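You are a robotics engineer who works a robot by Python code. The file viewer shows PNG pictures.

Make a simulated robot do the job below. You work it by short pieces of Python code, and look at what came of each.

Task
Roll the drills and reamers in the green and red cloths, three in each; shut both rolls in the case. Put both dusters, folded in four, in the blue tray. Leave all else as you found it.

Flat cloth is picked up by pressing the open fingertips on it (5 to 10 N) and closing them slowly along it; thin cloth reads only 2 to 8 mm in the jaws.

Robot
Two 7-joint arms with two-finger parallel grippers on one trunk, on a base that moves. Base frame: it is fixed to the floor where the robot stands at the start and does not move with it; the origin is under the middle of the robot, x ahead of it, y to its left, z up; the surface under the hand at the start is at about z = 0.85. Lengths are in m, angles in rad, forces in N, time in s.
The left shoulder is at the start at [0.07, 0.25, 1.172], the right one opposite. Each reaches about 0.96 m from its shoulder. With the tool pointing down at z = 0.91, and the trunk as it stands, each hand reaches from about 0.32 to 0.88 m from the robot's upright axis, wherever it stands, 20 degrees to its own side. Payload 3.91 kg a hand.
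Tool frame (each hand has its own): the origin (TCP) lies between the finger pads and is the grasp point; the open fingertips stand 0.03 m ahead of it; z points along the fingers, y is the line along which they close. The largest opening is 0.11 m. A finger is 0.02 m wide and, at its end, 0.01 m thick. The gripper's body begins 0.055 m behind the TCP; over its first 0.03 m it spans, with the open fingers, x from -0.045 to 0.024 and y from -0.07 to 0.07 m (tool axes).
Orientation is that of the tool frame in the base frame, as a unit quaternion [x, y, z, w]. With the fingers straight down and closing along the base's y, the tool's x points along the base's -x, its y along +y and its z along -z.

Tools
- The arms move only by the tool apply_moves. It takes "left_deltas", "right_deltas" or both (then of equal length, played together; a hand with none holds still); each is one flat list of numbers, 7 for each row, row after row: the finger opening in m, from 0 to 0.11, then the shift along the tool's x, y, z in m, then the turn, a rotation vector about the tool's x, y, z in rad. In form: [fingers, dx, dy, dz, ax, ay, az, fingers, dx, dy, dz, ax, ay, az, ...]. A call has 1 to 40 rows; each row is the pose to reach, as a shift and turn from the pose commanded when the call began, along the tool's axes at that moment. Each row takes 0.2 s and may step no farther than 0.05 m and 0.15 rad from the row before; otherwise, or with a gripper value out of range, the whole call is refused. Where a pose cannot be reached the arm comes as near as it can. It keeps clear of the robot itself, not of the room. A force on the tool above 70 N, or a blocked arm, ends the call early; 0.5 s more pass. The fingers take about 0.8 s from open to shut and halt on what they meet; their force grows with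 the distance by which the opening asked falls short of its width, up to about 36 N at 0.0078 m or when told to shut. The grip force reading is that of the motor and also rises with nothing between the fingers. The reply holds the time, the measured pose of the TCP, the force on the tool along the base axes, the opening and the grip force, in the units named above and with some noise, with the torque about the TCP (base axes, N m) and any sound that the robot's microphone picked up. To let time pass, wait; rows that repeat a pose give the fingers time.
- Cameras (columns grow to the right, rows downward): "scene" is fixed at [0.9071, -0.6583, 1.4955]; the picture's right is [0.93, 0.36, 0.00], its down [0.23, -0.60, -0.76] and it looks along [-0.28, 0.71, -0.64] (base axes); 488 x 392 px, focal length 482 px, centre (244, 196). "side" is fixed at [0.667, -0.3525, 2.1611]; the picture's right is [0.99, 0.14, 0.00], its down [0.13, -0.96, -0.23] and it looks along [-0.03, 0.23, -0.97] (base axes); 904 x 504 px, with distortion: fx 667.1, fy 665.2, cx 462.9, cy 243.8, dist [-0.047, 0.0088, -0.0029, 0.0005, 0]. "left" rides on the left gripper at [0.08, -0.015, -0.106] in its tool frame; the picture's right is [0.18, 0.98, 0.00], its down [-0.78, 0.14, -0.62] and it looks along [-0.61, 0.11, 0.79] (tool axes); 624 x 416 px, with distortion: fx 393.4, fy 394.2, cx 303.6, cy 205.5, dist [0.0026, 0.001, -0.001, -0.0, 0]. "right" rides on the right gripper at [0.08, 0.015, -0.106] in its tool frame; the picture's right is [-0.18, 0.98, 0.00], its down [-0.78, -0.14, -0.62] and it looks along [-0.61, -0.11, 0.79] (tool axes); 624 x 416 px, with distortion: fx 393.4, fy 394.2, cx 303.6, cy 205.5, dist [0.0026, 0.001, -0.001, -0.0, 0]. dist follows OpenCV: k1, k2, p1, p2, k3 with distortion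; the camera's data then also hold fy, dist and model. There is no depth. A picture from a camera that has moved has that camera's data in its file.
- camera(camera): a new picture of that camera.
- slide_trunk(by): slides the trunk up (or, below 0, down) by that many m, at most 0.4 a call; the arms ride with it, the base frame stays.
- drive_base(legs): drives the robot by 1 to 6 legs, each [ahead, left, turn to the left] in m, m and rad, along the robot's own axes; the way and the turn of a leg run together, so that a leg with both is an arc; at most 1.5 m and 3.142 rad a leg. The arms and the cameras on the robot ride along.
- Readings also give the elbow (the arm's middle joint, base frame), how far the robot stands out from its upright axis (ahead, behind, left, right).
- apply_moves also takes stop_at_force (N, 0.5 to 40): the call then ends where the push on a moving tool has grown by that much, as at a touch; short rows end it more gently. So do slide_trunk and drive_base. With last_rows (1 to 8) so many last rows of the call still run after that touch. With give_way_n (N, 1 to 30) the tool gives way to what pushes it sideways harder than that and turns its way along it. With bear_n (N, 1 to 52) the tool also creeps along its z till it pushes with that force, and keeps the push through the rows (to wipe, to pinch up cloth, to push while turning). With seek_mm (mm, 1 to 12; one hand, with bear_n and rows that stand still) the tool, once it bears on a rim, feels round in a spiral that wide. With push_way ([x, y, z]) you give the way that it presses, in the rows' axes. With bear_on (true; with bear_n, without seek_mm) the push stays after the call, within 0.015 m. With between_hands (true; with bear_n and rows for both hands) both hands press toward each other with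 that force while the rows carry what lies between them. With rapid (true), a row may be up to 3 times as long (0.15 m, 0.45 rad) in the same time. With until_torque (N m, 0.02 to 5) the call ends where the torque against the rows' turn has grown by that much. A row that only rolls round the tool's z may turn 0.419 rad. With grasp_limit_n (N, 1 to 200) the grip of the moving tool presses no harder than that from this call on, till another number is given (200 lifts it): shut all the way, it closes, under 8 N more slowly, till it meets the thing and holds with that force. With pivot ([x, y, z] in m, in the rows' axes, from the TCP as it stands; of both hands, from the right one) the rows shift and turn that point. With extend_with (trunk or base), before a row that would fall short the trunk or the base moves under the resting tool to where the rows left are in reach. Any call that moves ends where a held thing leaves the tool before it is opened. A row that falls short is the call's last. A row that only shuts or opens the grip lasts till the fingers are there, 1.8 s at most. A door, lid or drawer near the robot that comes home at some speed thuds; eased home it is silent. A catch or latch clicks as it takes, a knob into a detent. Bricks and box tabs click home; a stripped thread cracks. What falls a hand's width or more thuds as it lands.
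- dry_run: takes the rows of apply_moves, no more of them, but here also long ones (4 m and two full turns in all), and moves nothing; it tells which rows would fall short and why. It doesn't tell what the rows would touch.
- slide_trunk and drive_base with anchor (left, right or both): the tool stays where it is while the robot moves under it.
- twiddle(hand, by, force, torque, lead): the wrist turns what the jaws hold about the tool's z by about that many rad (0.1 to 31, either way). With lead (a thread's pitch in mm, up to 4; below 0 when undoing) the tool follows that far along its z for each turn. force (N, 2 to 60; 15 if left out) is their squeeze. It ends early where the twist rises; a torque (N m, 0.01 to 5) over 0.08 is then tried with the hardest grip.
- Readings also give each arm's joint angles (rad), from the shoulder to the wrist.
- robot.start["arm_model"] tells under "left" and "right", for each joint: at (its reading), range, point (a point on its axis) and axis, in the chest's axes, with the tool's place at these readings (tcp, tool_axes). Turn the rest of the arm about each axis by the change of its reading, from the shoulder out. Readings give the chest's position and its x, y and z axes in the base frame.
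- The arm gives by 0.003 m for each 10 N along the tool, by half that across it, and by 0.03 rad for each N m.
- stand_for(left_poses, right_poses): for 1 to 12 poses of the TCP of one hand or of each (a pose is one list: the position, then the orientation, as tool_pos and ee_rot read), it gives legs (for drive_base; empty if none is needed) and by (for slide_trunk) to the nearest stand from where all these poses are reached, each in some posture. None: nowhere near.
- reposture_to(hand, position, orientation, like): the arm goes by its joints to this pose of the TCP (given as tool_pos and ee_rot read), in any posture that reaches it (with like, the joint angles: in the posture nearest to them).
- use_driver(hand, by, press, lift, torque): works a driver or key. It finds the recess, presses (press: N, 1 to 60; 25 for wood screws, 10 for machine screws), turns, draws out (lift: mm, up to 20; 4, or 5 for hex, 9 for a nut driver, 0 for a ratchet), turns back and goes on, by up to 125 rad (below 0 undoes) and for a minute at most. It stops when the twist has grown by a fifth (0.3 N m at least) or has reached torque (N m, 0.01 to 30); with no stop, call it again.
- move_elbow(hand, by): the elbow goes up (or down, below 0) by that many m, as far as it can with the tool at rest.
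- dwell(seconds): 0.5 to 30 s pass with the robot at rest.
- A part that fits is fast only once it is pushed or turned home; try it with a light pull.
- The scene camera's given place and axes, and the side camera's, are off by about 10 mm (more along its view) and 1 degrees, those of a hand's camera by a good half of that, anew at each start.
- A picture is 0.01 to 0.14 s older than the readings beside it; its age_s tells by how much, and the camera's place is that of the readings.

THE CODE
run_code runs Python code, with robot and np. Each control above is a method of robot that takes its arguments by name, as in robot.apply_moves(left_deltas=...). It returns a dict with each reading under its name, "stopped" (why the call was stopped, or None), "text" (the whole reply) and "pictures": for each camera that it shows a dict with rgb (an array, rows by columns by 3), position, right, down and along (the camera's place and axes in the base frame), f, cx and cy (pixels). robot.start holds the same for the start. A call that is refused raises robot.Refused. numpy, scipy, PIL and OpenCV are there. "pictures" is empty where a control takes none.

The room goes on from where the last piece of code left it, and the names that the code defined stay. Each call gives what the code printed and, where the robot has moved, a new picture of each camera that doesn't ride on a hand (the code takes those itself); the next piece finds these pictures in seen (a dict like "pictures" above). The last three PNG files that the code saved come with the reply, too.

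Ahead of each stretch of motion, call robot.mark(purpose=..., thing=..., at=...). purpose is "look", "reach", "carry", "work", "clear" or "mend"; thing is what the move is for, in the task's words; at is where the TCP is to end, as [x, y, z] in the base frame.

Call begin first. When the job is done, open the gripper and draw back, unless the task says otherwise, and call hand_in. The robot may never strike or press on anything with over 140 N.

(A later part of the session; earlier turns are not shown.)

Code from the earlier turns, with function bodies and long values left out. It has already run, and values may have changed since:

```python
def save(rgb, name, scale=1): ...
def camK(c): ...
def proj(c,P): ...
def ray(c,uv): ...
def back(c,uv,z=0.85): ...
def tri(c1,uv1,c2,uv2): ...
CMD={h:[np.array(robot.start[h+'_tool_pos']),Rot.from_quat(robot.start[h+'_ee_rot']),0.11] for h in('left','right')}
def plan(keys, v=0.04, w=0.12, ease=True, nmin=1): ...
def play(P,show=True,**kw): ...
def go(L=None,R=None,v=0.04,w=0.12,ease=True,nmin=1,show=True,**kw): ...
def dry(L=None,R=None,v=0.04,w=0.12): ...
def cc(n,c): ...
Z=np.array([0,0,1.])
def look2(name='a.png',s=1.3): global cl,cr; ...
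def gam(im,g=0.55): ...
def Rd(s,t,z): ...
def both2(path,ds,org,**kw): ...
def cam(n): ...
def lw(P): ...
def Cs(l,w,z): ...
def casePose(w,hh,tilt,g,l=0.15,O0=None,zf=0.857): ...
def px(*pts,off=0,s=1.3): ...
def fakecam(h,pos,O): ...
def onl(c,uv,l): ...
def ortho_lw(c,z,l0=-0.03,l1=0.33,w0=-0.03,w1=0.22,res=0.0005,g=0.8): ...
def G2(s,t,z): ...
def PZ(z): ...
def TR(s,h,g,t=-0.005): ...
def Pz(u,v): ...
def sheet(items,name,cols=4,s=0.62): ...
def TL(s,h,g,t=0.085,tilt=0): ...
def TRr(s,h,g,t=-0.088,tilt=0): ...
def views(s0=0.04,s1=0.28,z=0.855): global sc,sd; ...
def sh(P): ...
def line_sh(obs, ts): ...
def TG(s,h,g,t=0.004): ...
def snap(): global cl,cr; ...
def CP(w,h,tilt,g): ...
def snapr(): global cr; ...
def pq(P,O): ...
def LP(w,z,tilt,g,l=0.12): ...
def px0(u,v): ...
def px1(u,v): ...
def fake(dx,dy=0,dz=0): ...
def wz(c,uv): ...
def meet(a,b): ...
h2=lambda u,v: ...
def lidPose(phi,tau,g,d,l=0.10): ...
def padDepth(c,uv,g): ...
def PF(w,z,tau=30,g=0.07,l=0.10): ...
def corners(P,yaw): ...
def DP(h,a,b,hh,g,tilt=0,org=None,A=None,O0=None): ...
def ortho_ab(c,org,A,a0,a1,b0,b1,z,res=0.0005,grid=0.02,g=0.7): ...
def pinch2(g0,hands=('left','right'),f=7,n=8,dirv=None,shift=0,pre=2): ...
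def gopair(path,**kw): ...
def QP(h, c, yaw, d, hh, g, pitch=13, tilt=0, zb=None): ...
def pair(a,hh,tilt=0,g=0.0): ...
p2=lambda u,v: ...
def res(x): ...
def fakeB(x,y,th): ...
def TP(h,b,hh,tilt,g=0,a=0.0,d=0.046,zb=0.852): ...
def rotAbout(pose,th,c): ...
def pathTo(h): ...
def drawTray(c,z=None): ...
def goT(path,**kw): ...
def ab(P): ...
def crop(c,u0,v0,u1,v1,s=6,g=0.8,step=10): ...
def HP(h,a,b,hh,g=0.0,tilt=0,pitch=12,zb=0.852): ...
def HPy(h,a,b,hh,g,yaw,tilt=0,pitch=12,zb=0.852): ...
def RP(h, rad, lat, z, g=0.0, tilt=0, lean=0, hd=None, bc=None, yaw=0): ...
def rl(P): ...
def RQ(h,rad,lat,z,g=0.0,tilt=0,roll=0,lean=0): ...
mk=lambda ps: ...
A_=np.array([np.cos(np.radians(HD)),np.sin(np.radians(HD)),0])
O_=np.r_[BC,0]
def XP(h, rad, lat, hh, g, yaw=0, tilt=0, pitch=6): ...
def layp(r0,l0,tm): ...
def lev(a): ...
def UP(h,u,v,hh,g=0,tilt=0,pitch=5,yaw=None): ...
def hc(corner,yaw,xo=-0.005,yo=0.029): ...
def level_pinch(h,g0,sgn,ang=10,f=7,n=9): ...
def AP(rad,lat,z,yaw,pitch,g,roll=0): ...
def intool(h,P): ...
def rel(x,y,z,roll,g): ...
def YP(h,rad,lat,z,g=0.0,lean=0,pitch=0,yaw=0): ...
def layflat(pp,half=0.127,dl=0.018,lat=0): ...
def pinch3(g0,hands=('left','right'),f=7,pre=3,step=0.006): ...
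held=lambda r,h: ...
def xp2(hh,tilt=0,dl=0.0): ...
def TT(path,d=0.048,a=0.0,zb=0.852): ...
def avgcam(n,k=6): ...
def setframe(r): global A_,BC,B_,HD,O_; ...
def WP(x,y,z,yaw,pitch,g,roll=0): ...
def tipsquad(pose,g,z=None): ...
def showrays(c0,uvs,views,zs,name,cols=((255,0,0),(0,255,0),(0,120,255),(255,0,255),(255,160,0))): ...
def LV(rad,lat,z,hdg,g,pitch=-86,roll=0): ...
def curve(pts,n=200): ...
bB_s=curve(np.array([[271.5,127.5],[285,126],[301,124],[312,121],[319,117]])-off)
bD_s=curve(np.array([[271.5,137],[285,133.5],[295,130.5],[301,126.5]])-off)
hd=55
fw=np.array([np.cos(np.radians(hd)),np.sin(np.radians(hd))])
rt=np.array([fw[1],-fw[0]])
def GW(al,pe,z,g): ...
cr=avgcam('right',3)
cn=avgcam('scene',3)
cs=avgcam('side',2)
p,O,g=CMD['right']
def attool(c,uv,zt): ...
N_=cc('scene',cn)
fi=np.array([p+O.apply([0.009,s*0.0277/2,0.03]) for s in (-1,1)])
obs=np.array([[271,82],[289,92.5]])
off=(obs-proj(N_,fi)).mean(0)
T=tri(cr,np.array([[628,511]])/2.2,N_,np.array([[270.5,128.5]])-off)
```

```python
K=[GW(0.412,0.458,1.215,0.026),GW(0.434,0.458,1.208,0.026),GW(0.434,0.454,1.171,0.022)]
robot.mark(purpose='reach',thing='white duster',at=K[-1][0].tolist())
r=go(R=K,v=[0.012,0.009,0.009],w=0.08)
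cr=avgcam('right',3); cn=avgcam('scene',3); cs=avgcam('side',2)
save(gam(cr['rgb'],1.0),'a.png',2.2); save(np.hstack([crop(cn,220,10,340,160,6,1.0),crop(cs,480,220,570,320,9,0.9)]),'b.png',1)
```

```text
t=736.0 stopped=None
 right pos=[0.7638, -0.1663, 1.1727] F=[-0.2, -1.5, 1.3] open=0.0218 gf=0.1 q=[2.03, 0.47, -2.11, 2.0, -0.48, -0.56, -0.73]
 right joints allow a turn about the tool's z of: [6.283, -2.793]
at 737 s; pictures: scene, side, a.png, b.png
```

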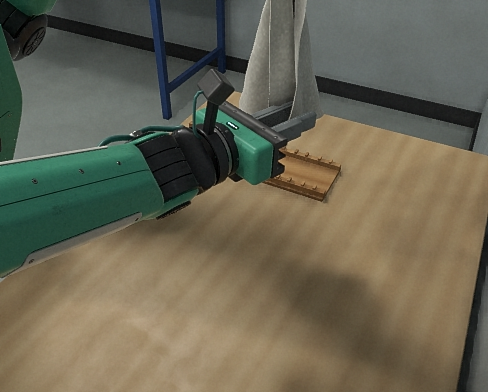

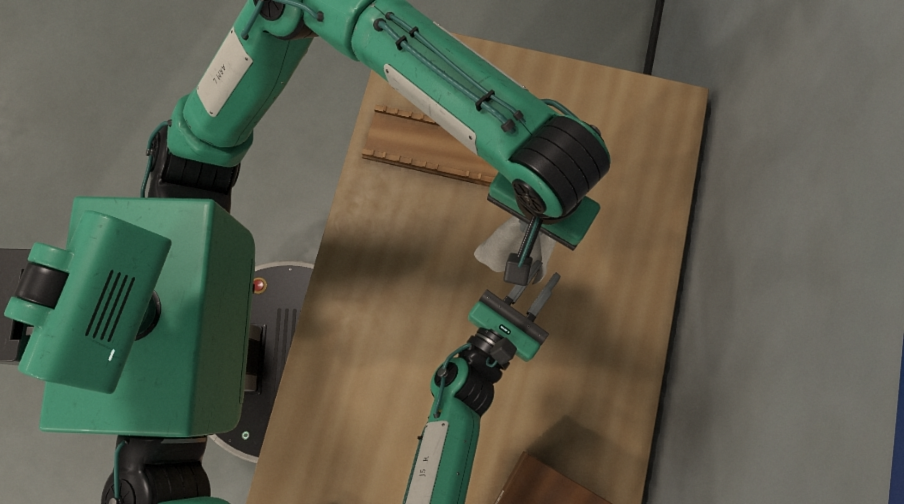

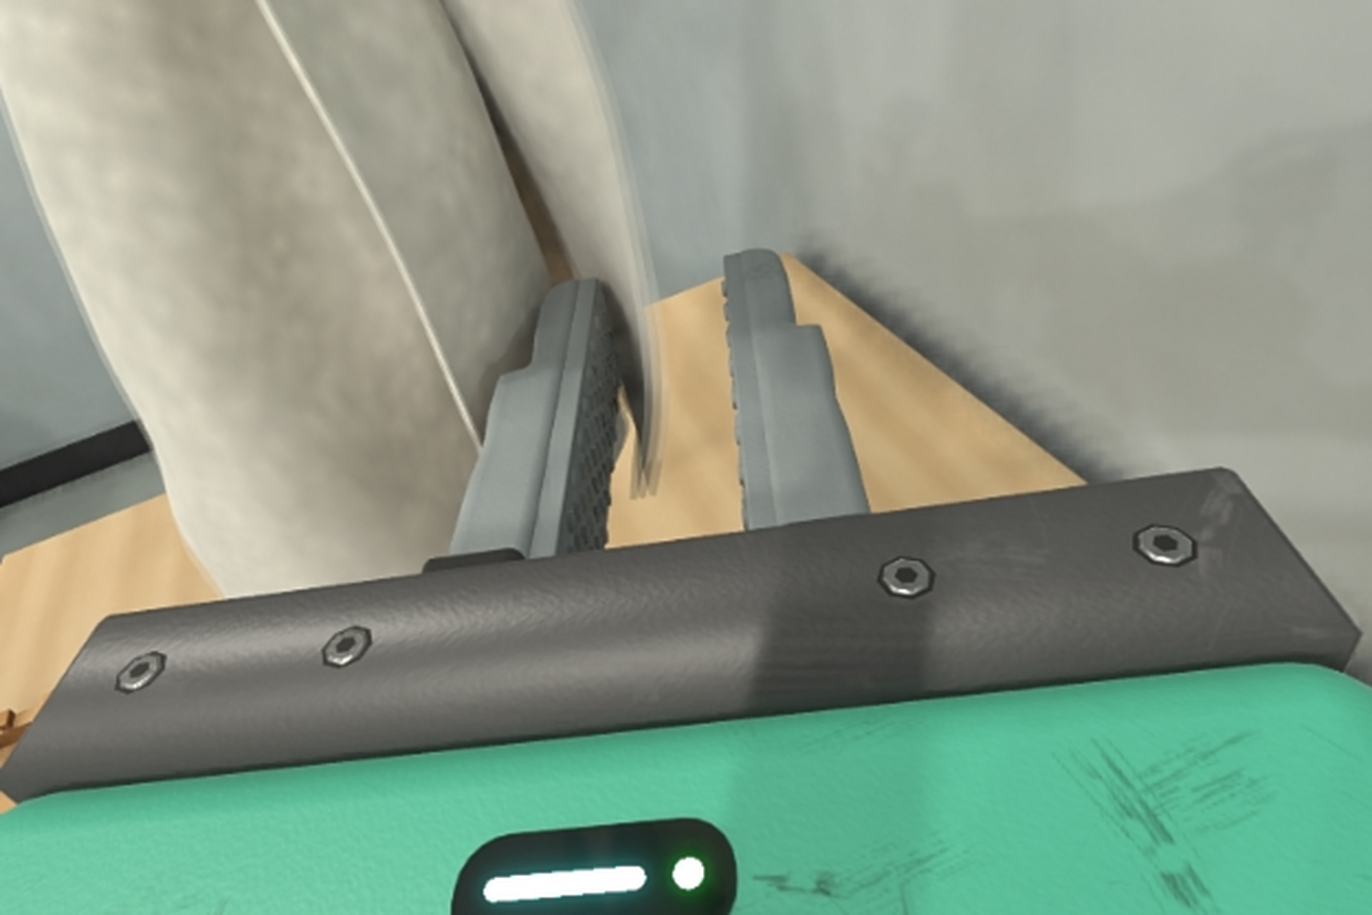

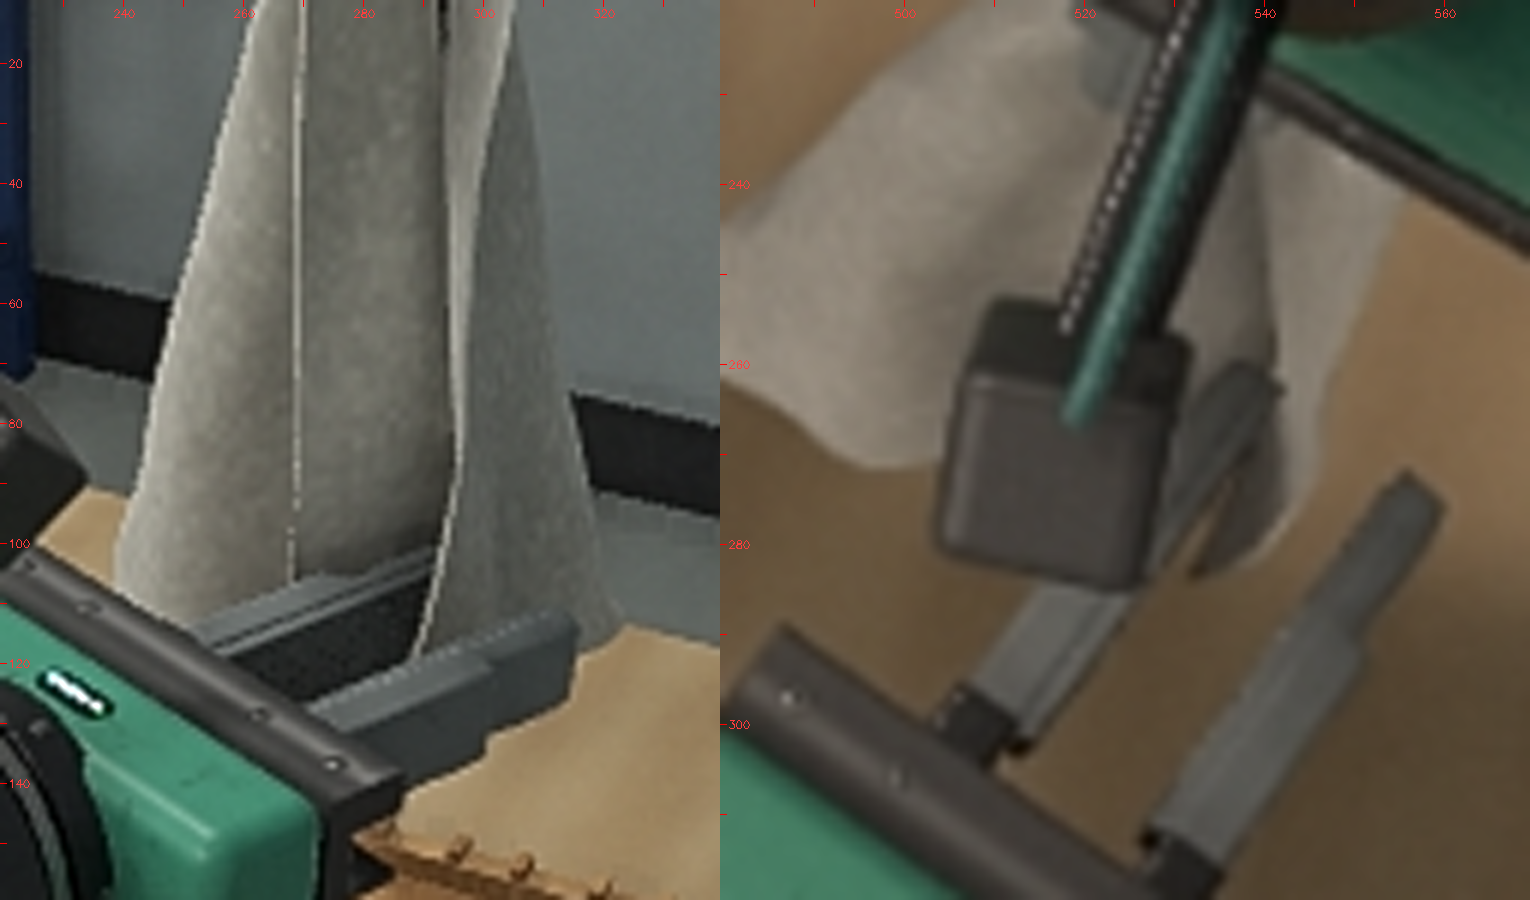

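```python
p,O,g=CMD['right']
a=attool(cr,[[292,225]],0.001)[0]; print(a)
dz=float(np.clip(a[0]+0.0135,-0.008,0.0)); print(dz)
P=(p+Z*dz+O.apply([0,-0.002,0]),O,0.016)
r=play({'right':[P,(P[0],O,0.0),(P[0],O,0.0)]})
print(held(r,'right'))
cr=avgcam('right',1); cn=avgcam('scene',2)
save(np.hstack([crop(cr,150,0,450,280,3,1.0,20),crop(cn,220,10,340,150,6,1.0)]),'a.png',1)
```

```text
[-0.0176 -0.0071  0.001 ]
-0.004100000000000001
t=737.6 stopped=None
 right pos=[0.7619, -0.1649, 1.1681] F=[-0.2, -1.3, 1.2] open=0.0020 gf=36.4 q=[2.02, 0.46, -2.11, 2.0, -0.48, -0.57, -0.73]
 right joints allow a turn about the tool's z of: [6.283, -2.793]
True
at 739 s; pictures: scene, side, a.png
```

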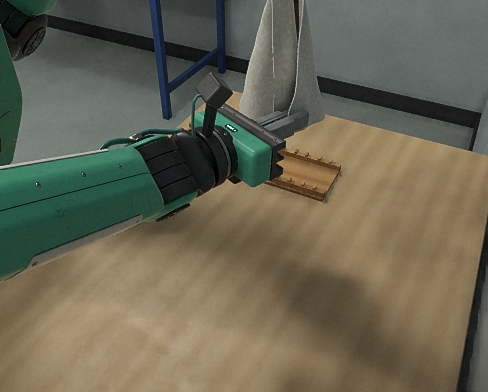

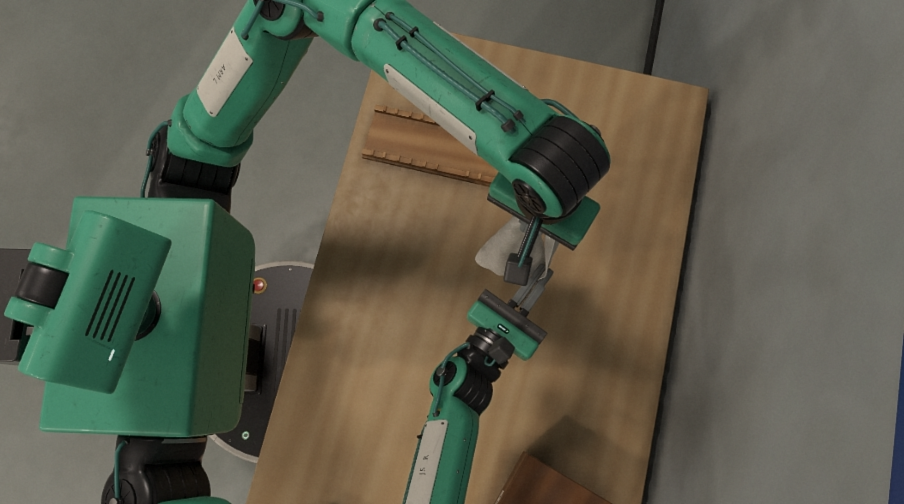

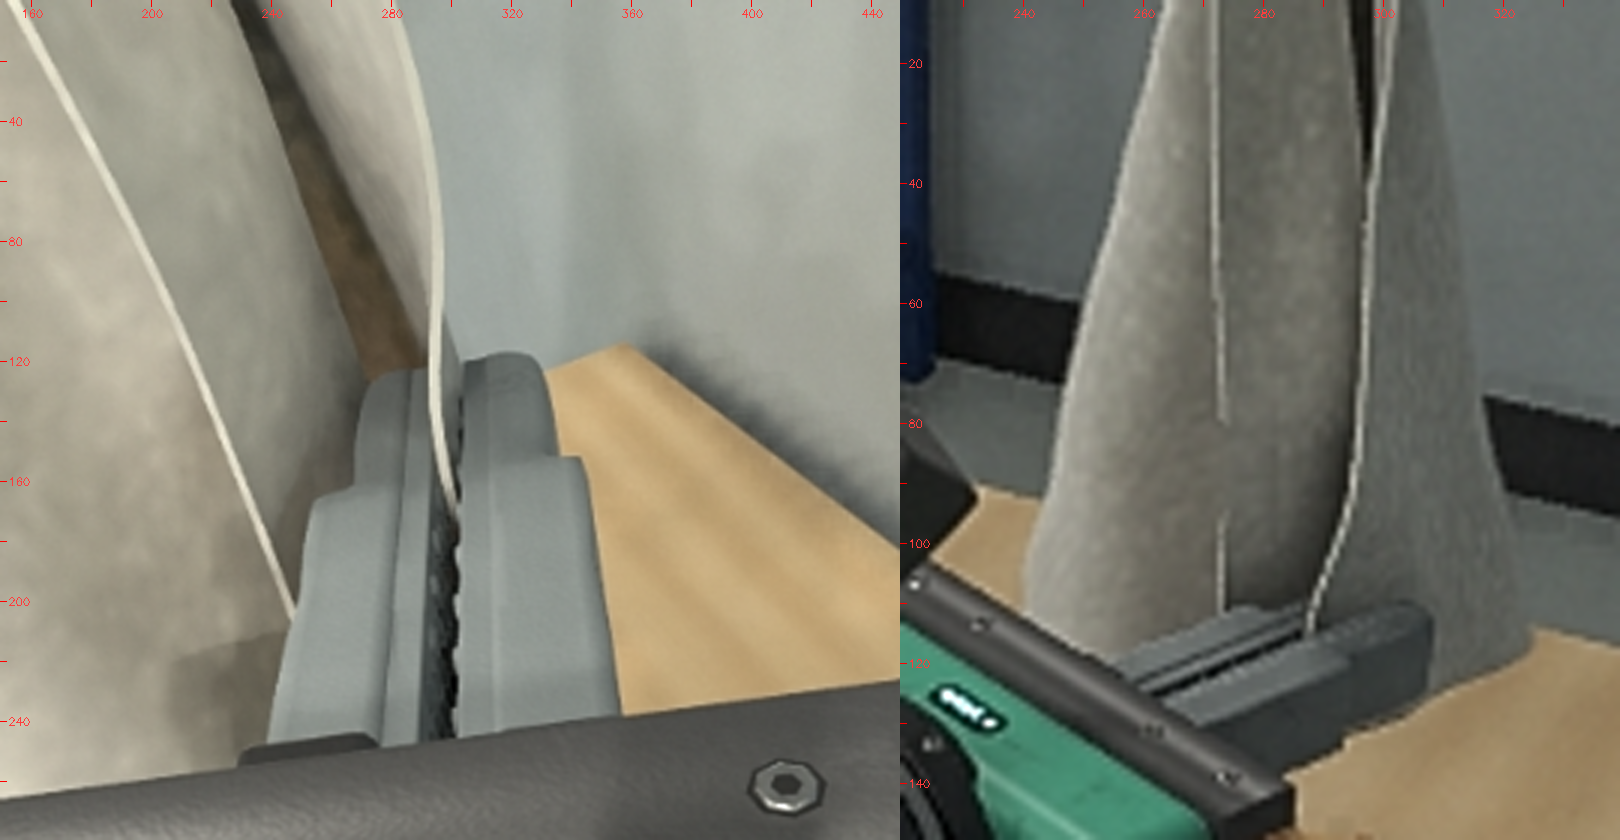

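```python
LT=0.02
KL=[AP(0.595,0.12,1.345,10,0,0),AP(0.62,0.13,1.31,-45,0,0),AP(0.66,0.14,1.25,-80,0,0),AP(0.71,LT+0.123,1.185,-90,2,0),YP('left',0.755,LT+0.123,1.135,0,-6,3)]
KR=[AP(0.612,0.045,1.17,-118,-84,0),AP(0.622,-0.005,1.17,-108,-68,0),AP(0.66,-0.053,1.165,-98,-42,0),AP(0.71,LT-0.108,1.16,-92,-16,0),YP('right',0.755,LT-0.121,1.15,0,-6,-3)]
P=plan({'left':KL,'right':KR},0.025,0.11)
tp=lambda q:q[0]+q[1].apply([0,0,0.03])
print([round(float(np.linalg.norm(tp(a)-tp(b))),3) for a,b in zip(P['left'],P['right'])])
rr=dry(L=KL,R=KR,v=0.025,w=0.11)
```

```text
[0.197, 0.196, 0.196, 0.195, 0.194, 0.193, 0.193, 0.192, 0.192, 0.191, 0.191, 0.192, 0.192, 0.192, 0.192, 0.193, 0.193, 0.194, 0.194, 0.197, 0.199, 0.202, 0.205, 0.208, 0.212, 0.216, 0.221, 0.226, 0.23, 0.233, 0.236, 0.239, 0.242, 0.245]
34 rows: every row is in reach
at 739 s; pictures: scene, side
```

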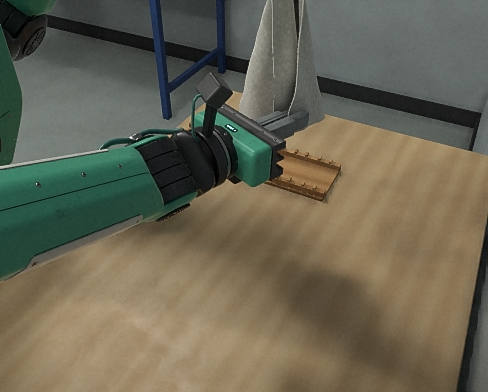

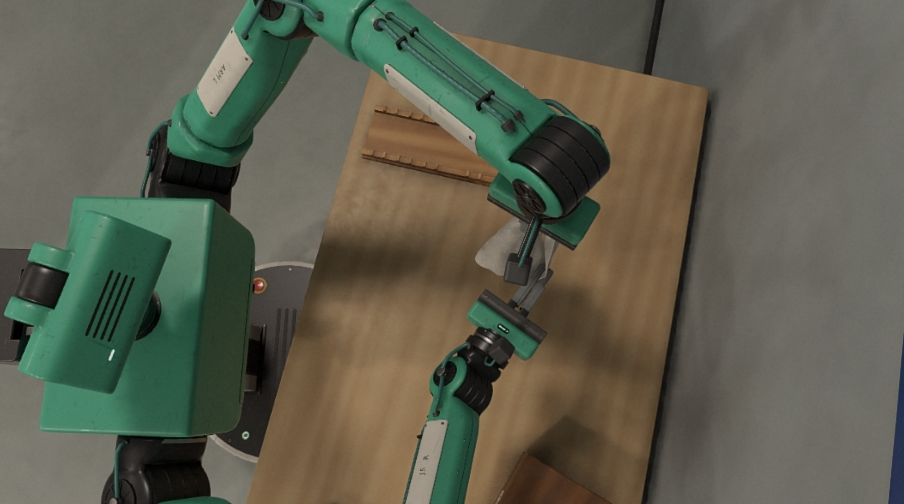

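```python
robot.mark(purpose='work',thing='white duster',at=KR[-1][0].tolist())
r=go(L=KL,R=KR,v=0.025,w=0.11)
print(r['left_elbow'],r['right_elbow'],held(r,'left'),held(r,'right'))
look2('s1.png')
cn=avgcam('scene',2); save(cn['rgb'].astype(np.uint8),'a.png',2)
```

```text
t=747.0 stopped=None
 left pos=[0.9079, -0.0722, 1.1614] F=[0.0, -0.2, -0.3] open=0.0024 gf=36.0 q=[1.88, 0.22, -1.76, 0.76, 1.96, -1.76, -1.02]
 right pos=[0.9375, -0.3202, 1.1806] F=[-0.1, -0.9, 0.4] open=0.0020 gf=36.4 q=[1.99, 0.1, -2.08, 0.66, -0.86, 1.7, -1.08]
 left joints allow a turn about the tool's z of: [1.92, -4.189] | right joints allow a turn about the tool's z of: [4.189, -1.92]
[0.5761, 0.0668, 1.299] [0.6371, -0.5211, 1.3379] True True
at 748 s; pictures: scene, side, s1.png, a.png
```

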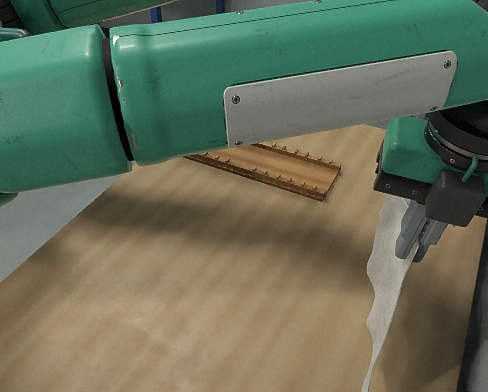

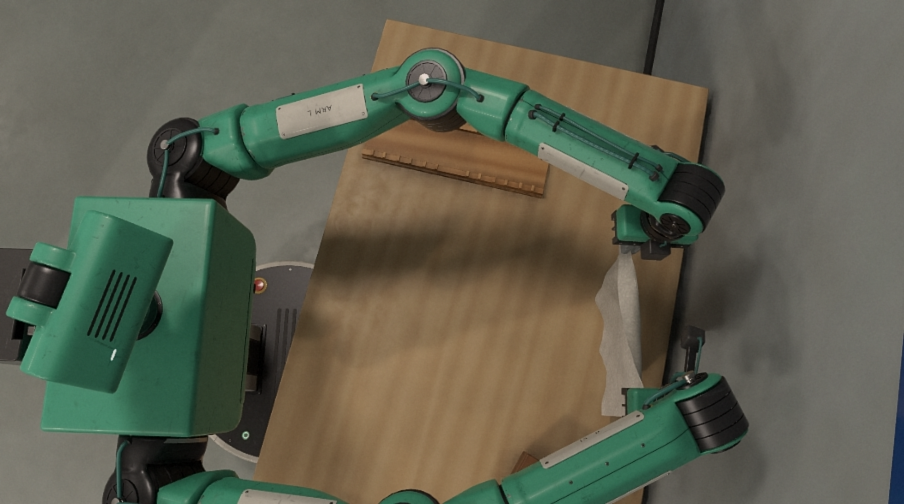

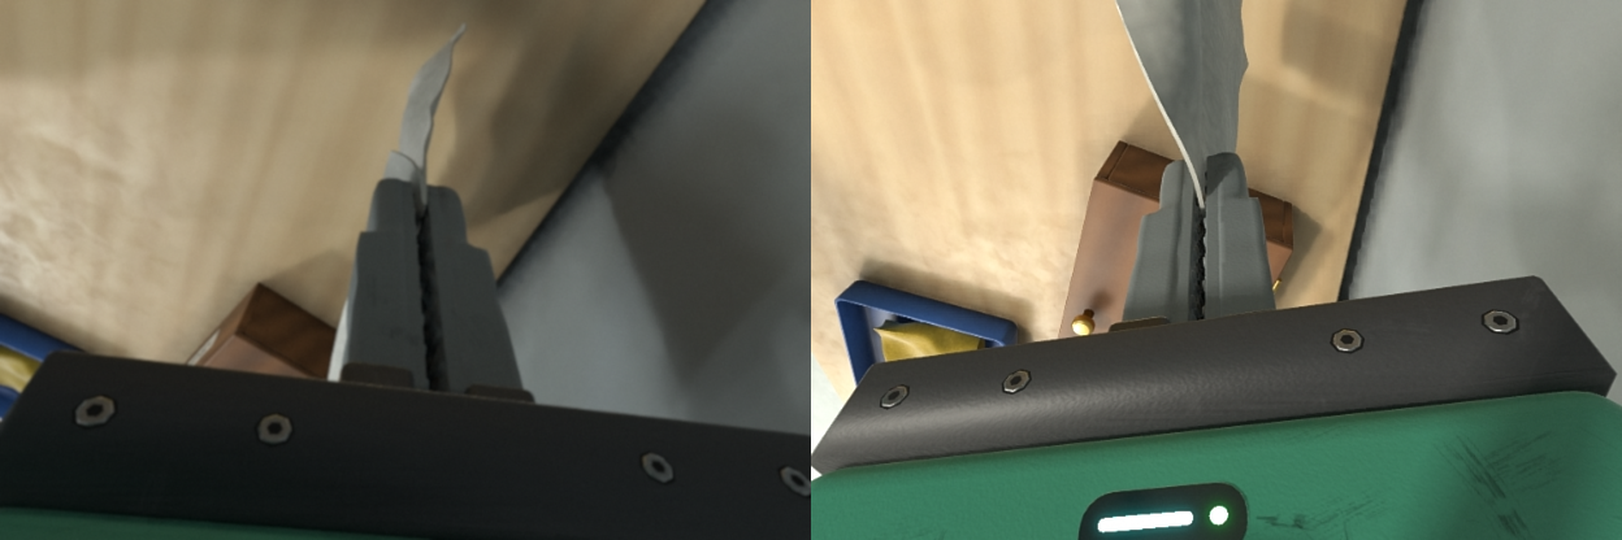

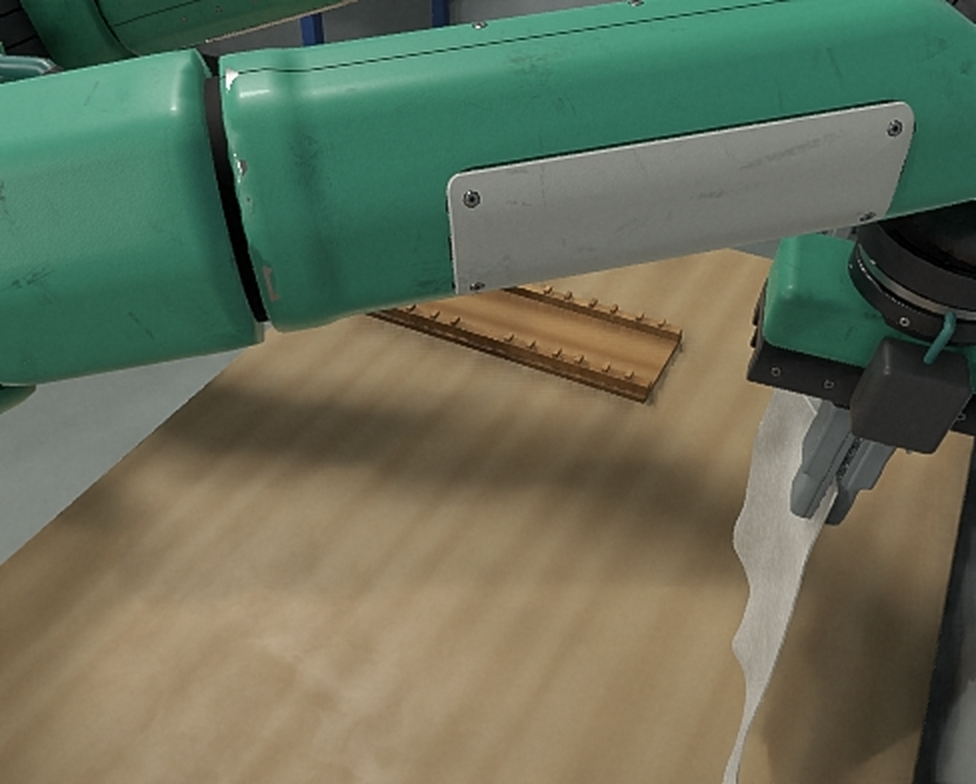

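```python
pp=[(0.754,1.118,-8,0),(0.737,1.087,-6,.05),(0.695,1.055,-2,.15),(0.615,0.985,8,.4),(0.535,0.912,20,.75),(0.47,0.862,28,1)]
K=layflat(pp,half=0.1235,dl=0.024,lat=LT)
dry(**K,v=0.02)
robot.mark(purpose='work',thing='white duster',at=K['R'][-1][0].tolist())
r=go(**K,v=[0.012,0.014,0.018,0.022,0.022,0.014],w=0.08)
print(r['left_elbow'],r['right_elbow'],held(r,'left'),held(r,'right'))
look2('s1.png')
```

```text
26 rows: every row is in reach
t=754.7 stopped=None
 left pos=[0.63, -0.1064, 0.8857] F=[0.6, -4.4, -0.2] open=0.0024 gf=36.5 q=[1.66, 0.7, -2.1, 2.29, 0.78, -1.19, 0.24]
 right pos=[0.6354, -0.3568, 0.8906] F=[-0.1, 3.5, 0.1] open=0.0020 gf=36.1 q=[1.78, 0.52, -2.21, 2.32, -2.36, 1.18, 0.46]
 left joints allow a turn about the tool's z of: [3.665, -4.363] | right joints allow a turn about the tool's z of: [3.665, -3.84]
[0.4971, 0.2311, 1.2032] [0.637, -0.6879, 1.2438] True True
at 755 s; pictures: scene, side, s1.png
```

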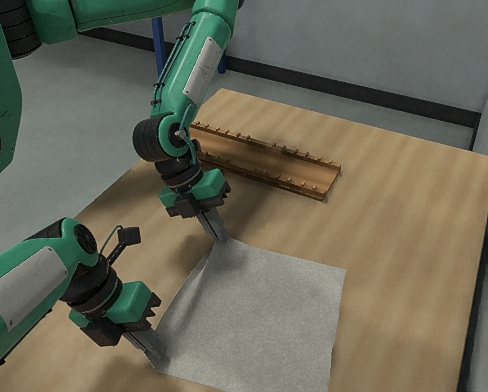

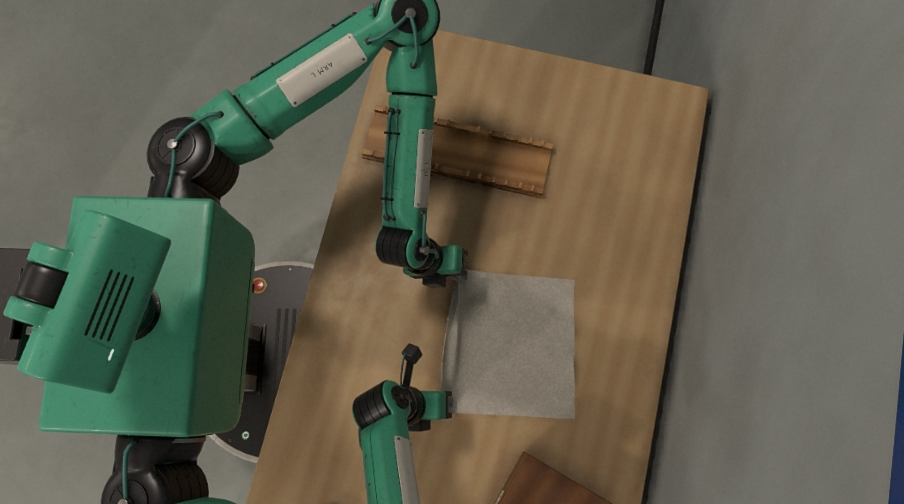

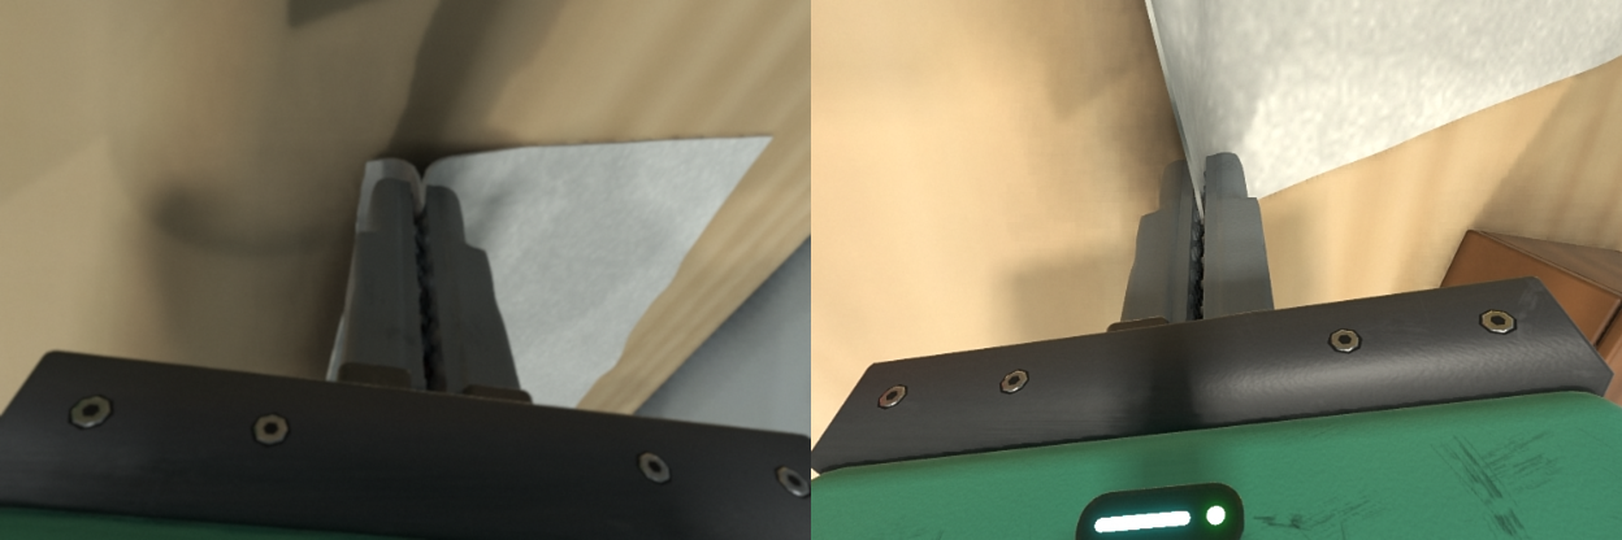

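```python
KL=[YP('left',0.486,LT+0.1235,0.861,0.016,28,3),YP('left',0.462,LT+0.1235,0.885,0.022,28,3),YP('left',0.49,LT+0.125,0.92,0.035,14,2),YP('left',0.575,LT+0.125,0.925,0.048,0,0)]
KR=[YP('right',0.464,LT-0.1235,0.865,0.016,28,-3),YP('right',0.442,LT-0.1235,0.89,0.022,28,-3),YP('right',0.475,LT-0.125,0.925,0.035,14,-2),YP('right',0.575,LT-0.125,0.925,0.048,0,0)]
robot.mark(purpose='clear',thing='white duster',at=KR[-1][0].tolist())
r=go(L=KL,R=KR,v=[0.003,0.011,0.025,0.03],w=0.1)
cl=avgcam('left',2); cr=avgcam('right',2); cs=avgcam('side',3); cn=avgcam('scene',2)
save(np.hstack([cl['rgb'],cr['rgb']]).astype(np.uint8),'s1.png',1.3)
S_=cc('side',cs)
oo=lambda c,g=1.0: ortho_ab(c,O_,A_,0.41,0.76,-0.16,0.20,0.847,0.0006,g=g)
save(np.hstack([oo(S_),oo(cl),oo(cr)]),'b.png',1)
```

```text
t=758.7 stopped=None
 left pos=[0.7263, -0.0949, 0.9516] F=[-0.1, -0.1, -0.1] open=0.0488 gf=0.0 q=[1.79, 0.59, -1.96, 1.78, 1.7, -1.27, -0.43]
 right pos=[0.755, -0.3437, 0.9563] F=[-0.5, -0.9, 0.3] open=0.0488 gf=0.0 q=[1.87, 0.48, -2.05, 1.76, -1.36, 1.2, -0.4]
 left joints allow a turn about the tool's z of: [2.443, -3.665] | right joints allow a turn about the tool's z of: [3.665, -2.618]
at 759 s; pictures: scene, side, s1.png, b.png
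```

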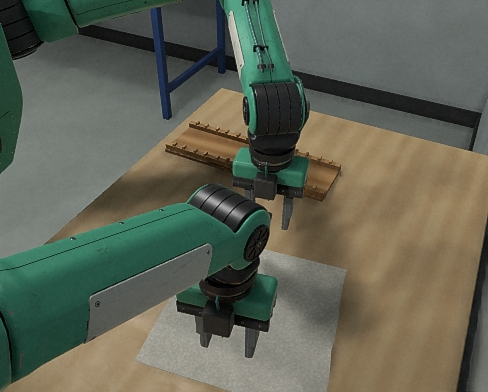

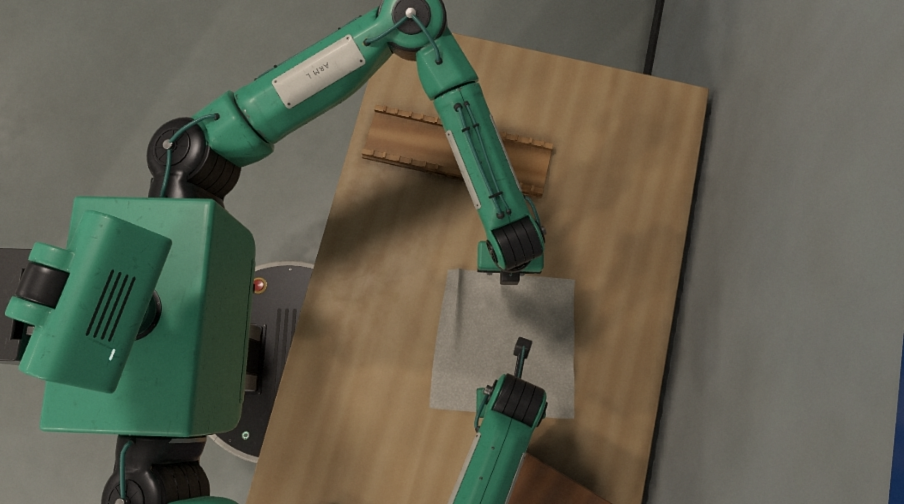

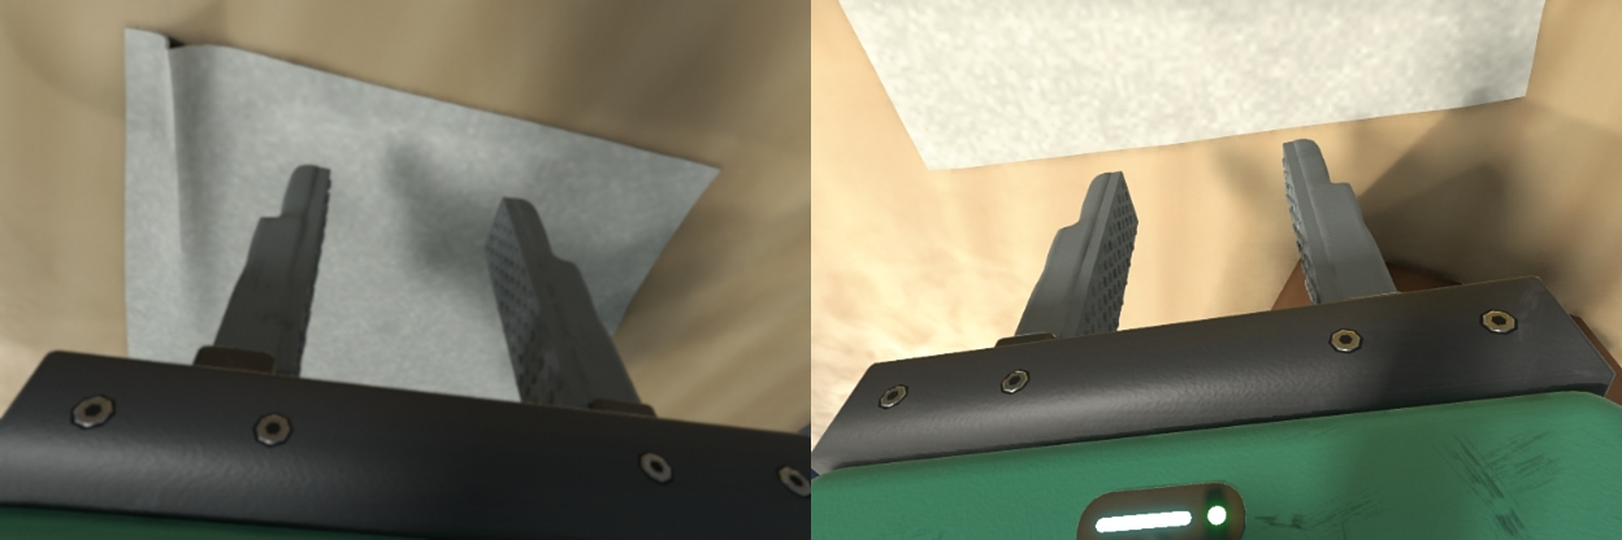

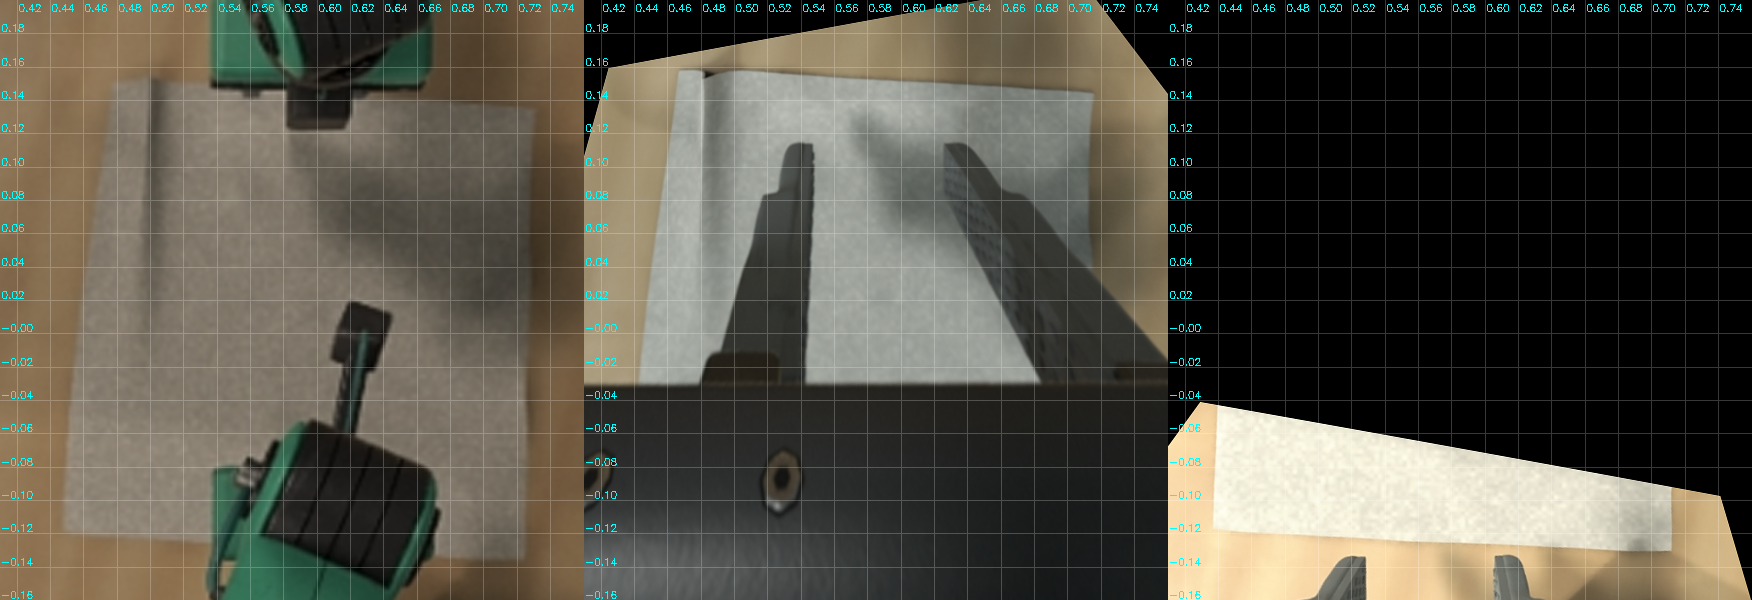

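```python
cR=rl(back(cr,np.array([[928.5-811,169.5],[1526-811,96]])/1.3,0.847)); cL=rl(back(cl,np.array([[720.5,169.5],[125,28],[420,98.5]])/1.3,0.847))
print(cR,cL,np.linalg.norm(cR[0]-cR[1]))
mR=cR.mean(0); Ls=np.linalg.norm(cR[0]-cR[1]); uu=(cR[1]-cR[0])/Ls
mL=cL[0]-uu*Ls/2; print(mR,mL,np.degrees(np.arctan2(uu[1],uu[0])))
yw=-2.0
Lp=YP('left',mL[0]-0.0005,mL[1]-0.013,0.854,0.048,0,0,yw); Rp=YP('right',mR[0]+0.0005,mR[1]+0.013,0.854,0.048,0,0,yw)
robot.mark(purpose='reach',thing='white duster',at=Rp[0].tolist())
r=go(L=[Lp],R=[Rp],v=0.025)
r=pinch3(0.048)
print(held(r,'left'),held(r,'right'))
look2('s1.png')
```

```text
[[ 0.4371 -0.1169  0.847 ]
 [ 0.7123 -0.1304  0.847 ]] [[0.7157 0.1443 0.847 ]
 [0.467  0.1577 0.847 ]
 [0.5793 0.1516 0.847 ]] 0.2755309238542927
[ 0.5747  -0.12365  0.847  ] [0.5781  0.15105 0.847  ] -2.80840650109928
t=760.0 stopped=None
 left pos=[0.7299, -0.1016, 0.8805] F=[-0.1, 0.0, -0.1] open=0.0488 gf=0.0 q=[1.68, 0.55, -2.0, 1.73, 1.61, -1.18, -0.44]
 right pos=[0.7564, -0.3497, 0.8853] F=[-0.1, -0.7, 0.1] open=0.0488 gf=0.0 q=[1.76, 0.47, -2.1, 1.73, -1.46, 1.11, -0.35]
 left joints allow a turn about the tool's z of: [2.443, -3.491] | right joints allow a turn about the tool's z of: [3.491, -2.618]
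t=767.8 stopped=None
 left pos=[0.7299, -0.102, 0.8765] F=[-1.4, 0.9, 8.5] open=0.0031 gf=4.0 q=[1.67, 0.54, -2.0, 1.72, 1.6, -1.18, -0.44]
 right pos=[0.7558, -0.3492, 0.8786] F=[-0.2, -1.3, 6.1] open=0.0024 gf=35.9 q=[1.74, 0.47, -2.1, 1.72, -1.48, 1.1, -0.34]
 left joints allow a turn about the tool's z of: [2.443, -3.491] | right joints allow a turn about the tool's z of: [3.491, -2.618]
False True
at 768 s; pictures: scene, side, s1.png
```

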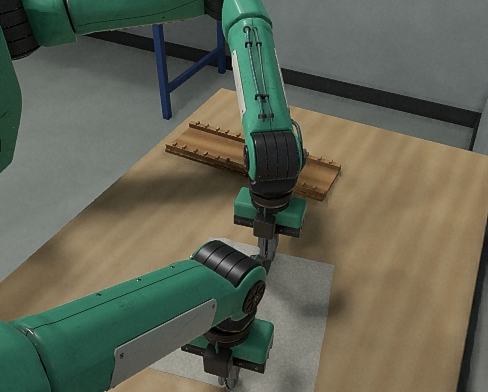

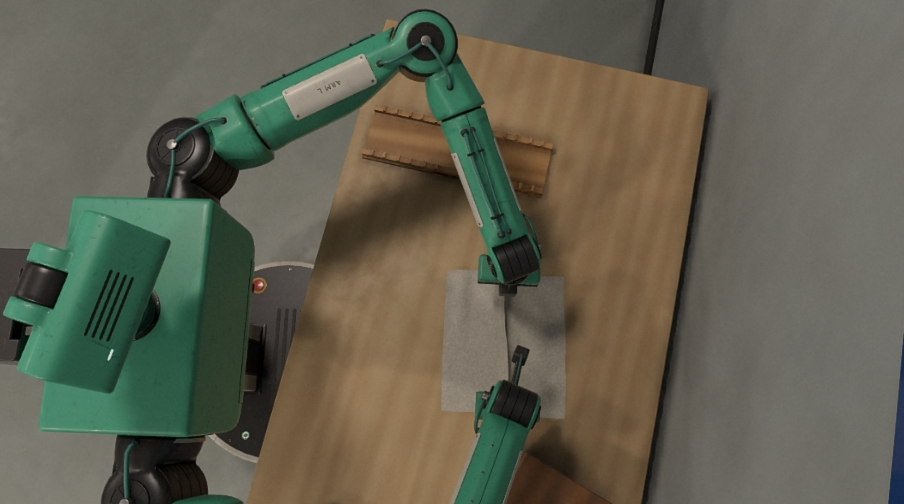

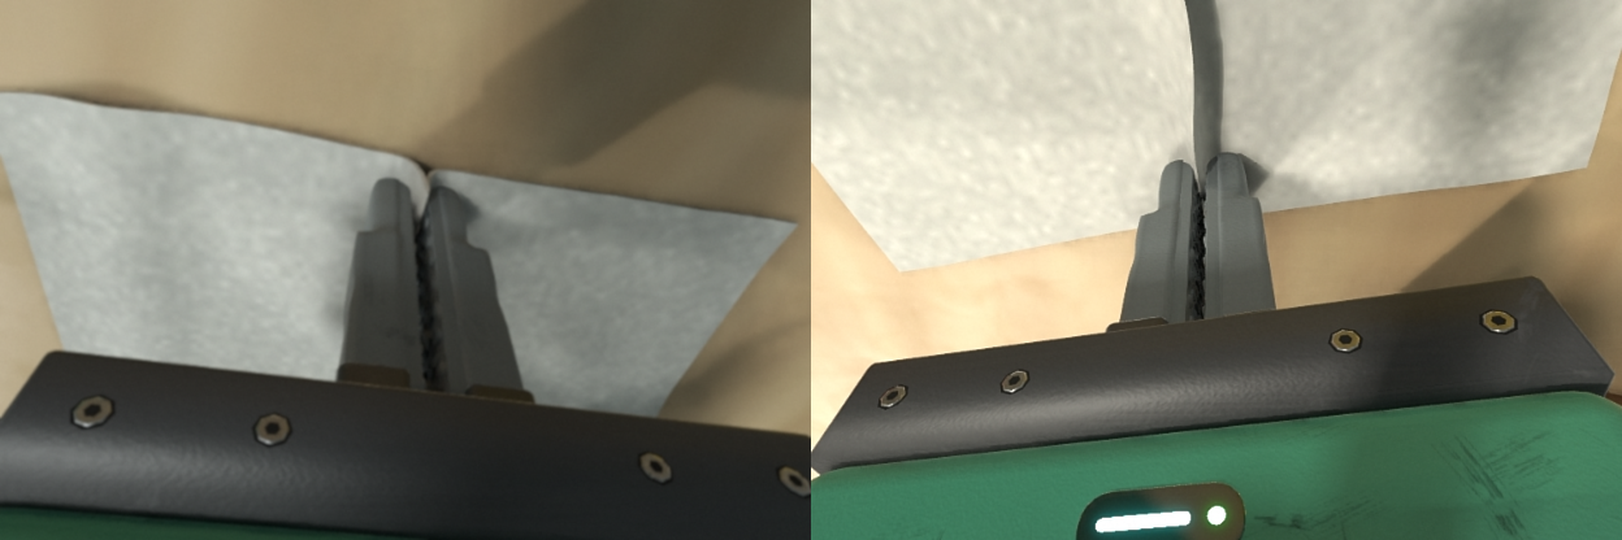

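```python
robot.mark(purpose='mend',thing='white duster',at=CMD['left'][0].tolist())
r=play({'left':[(CMD['left'][0],CMD['left'][1],g) for g in (0.012,0,0)]})
print(held(r,'left'),held(r,'right'))
look2('s1.png')
```

```text
t=774.4 stopped=None
 left pos=[0.7304, -0.1022, 0.8765] F=[-0.3, -0.1, 2.3] open=0.0024 gf=36.2 q=[1.67, 0.54, -2.0, 1.72, 1.6, -1.18, -0.45]
 left joints allow a turn about the tool's z of: [2.443, -3.491]
True True
at 774 s; pictures: scene, side, s1.png
```

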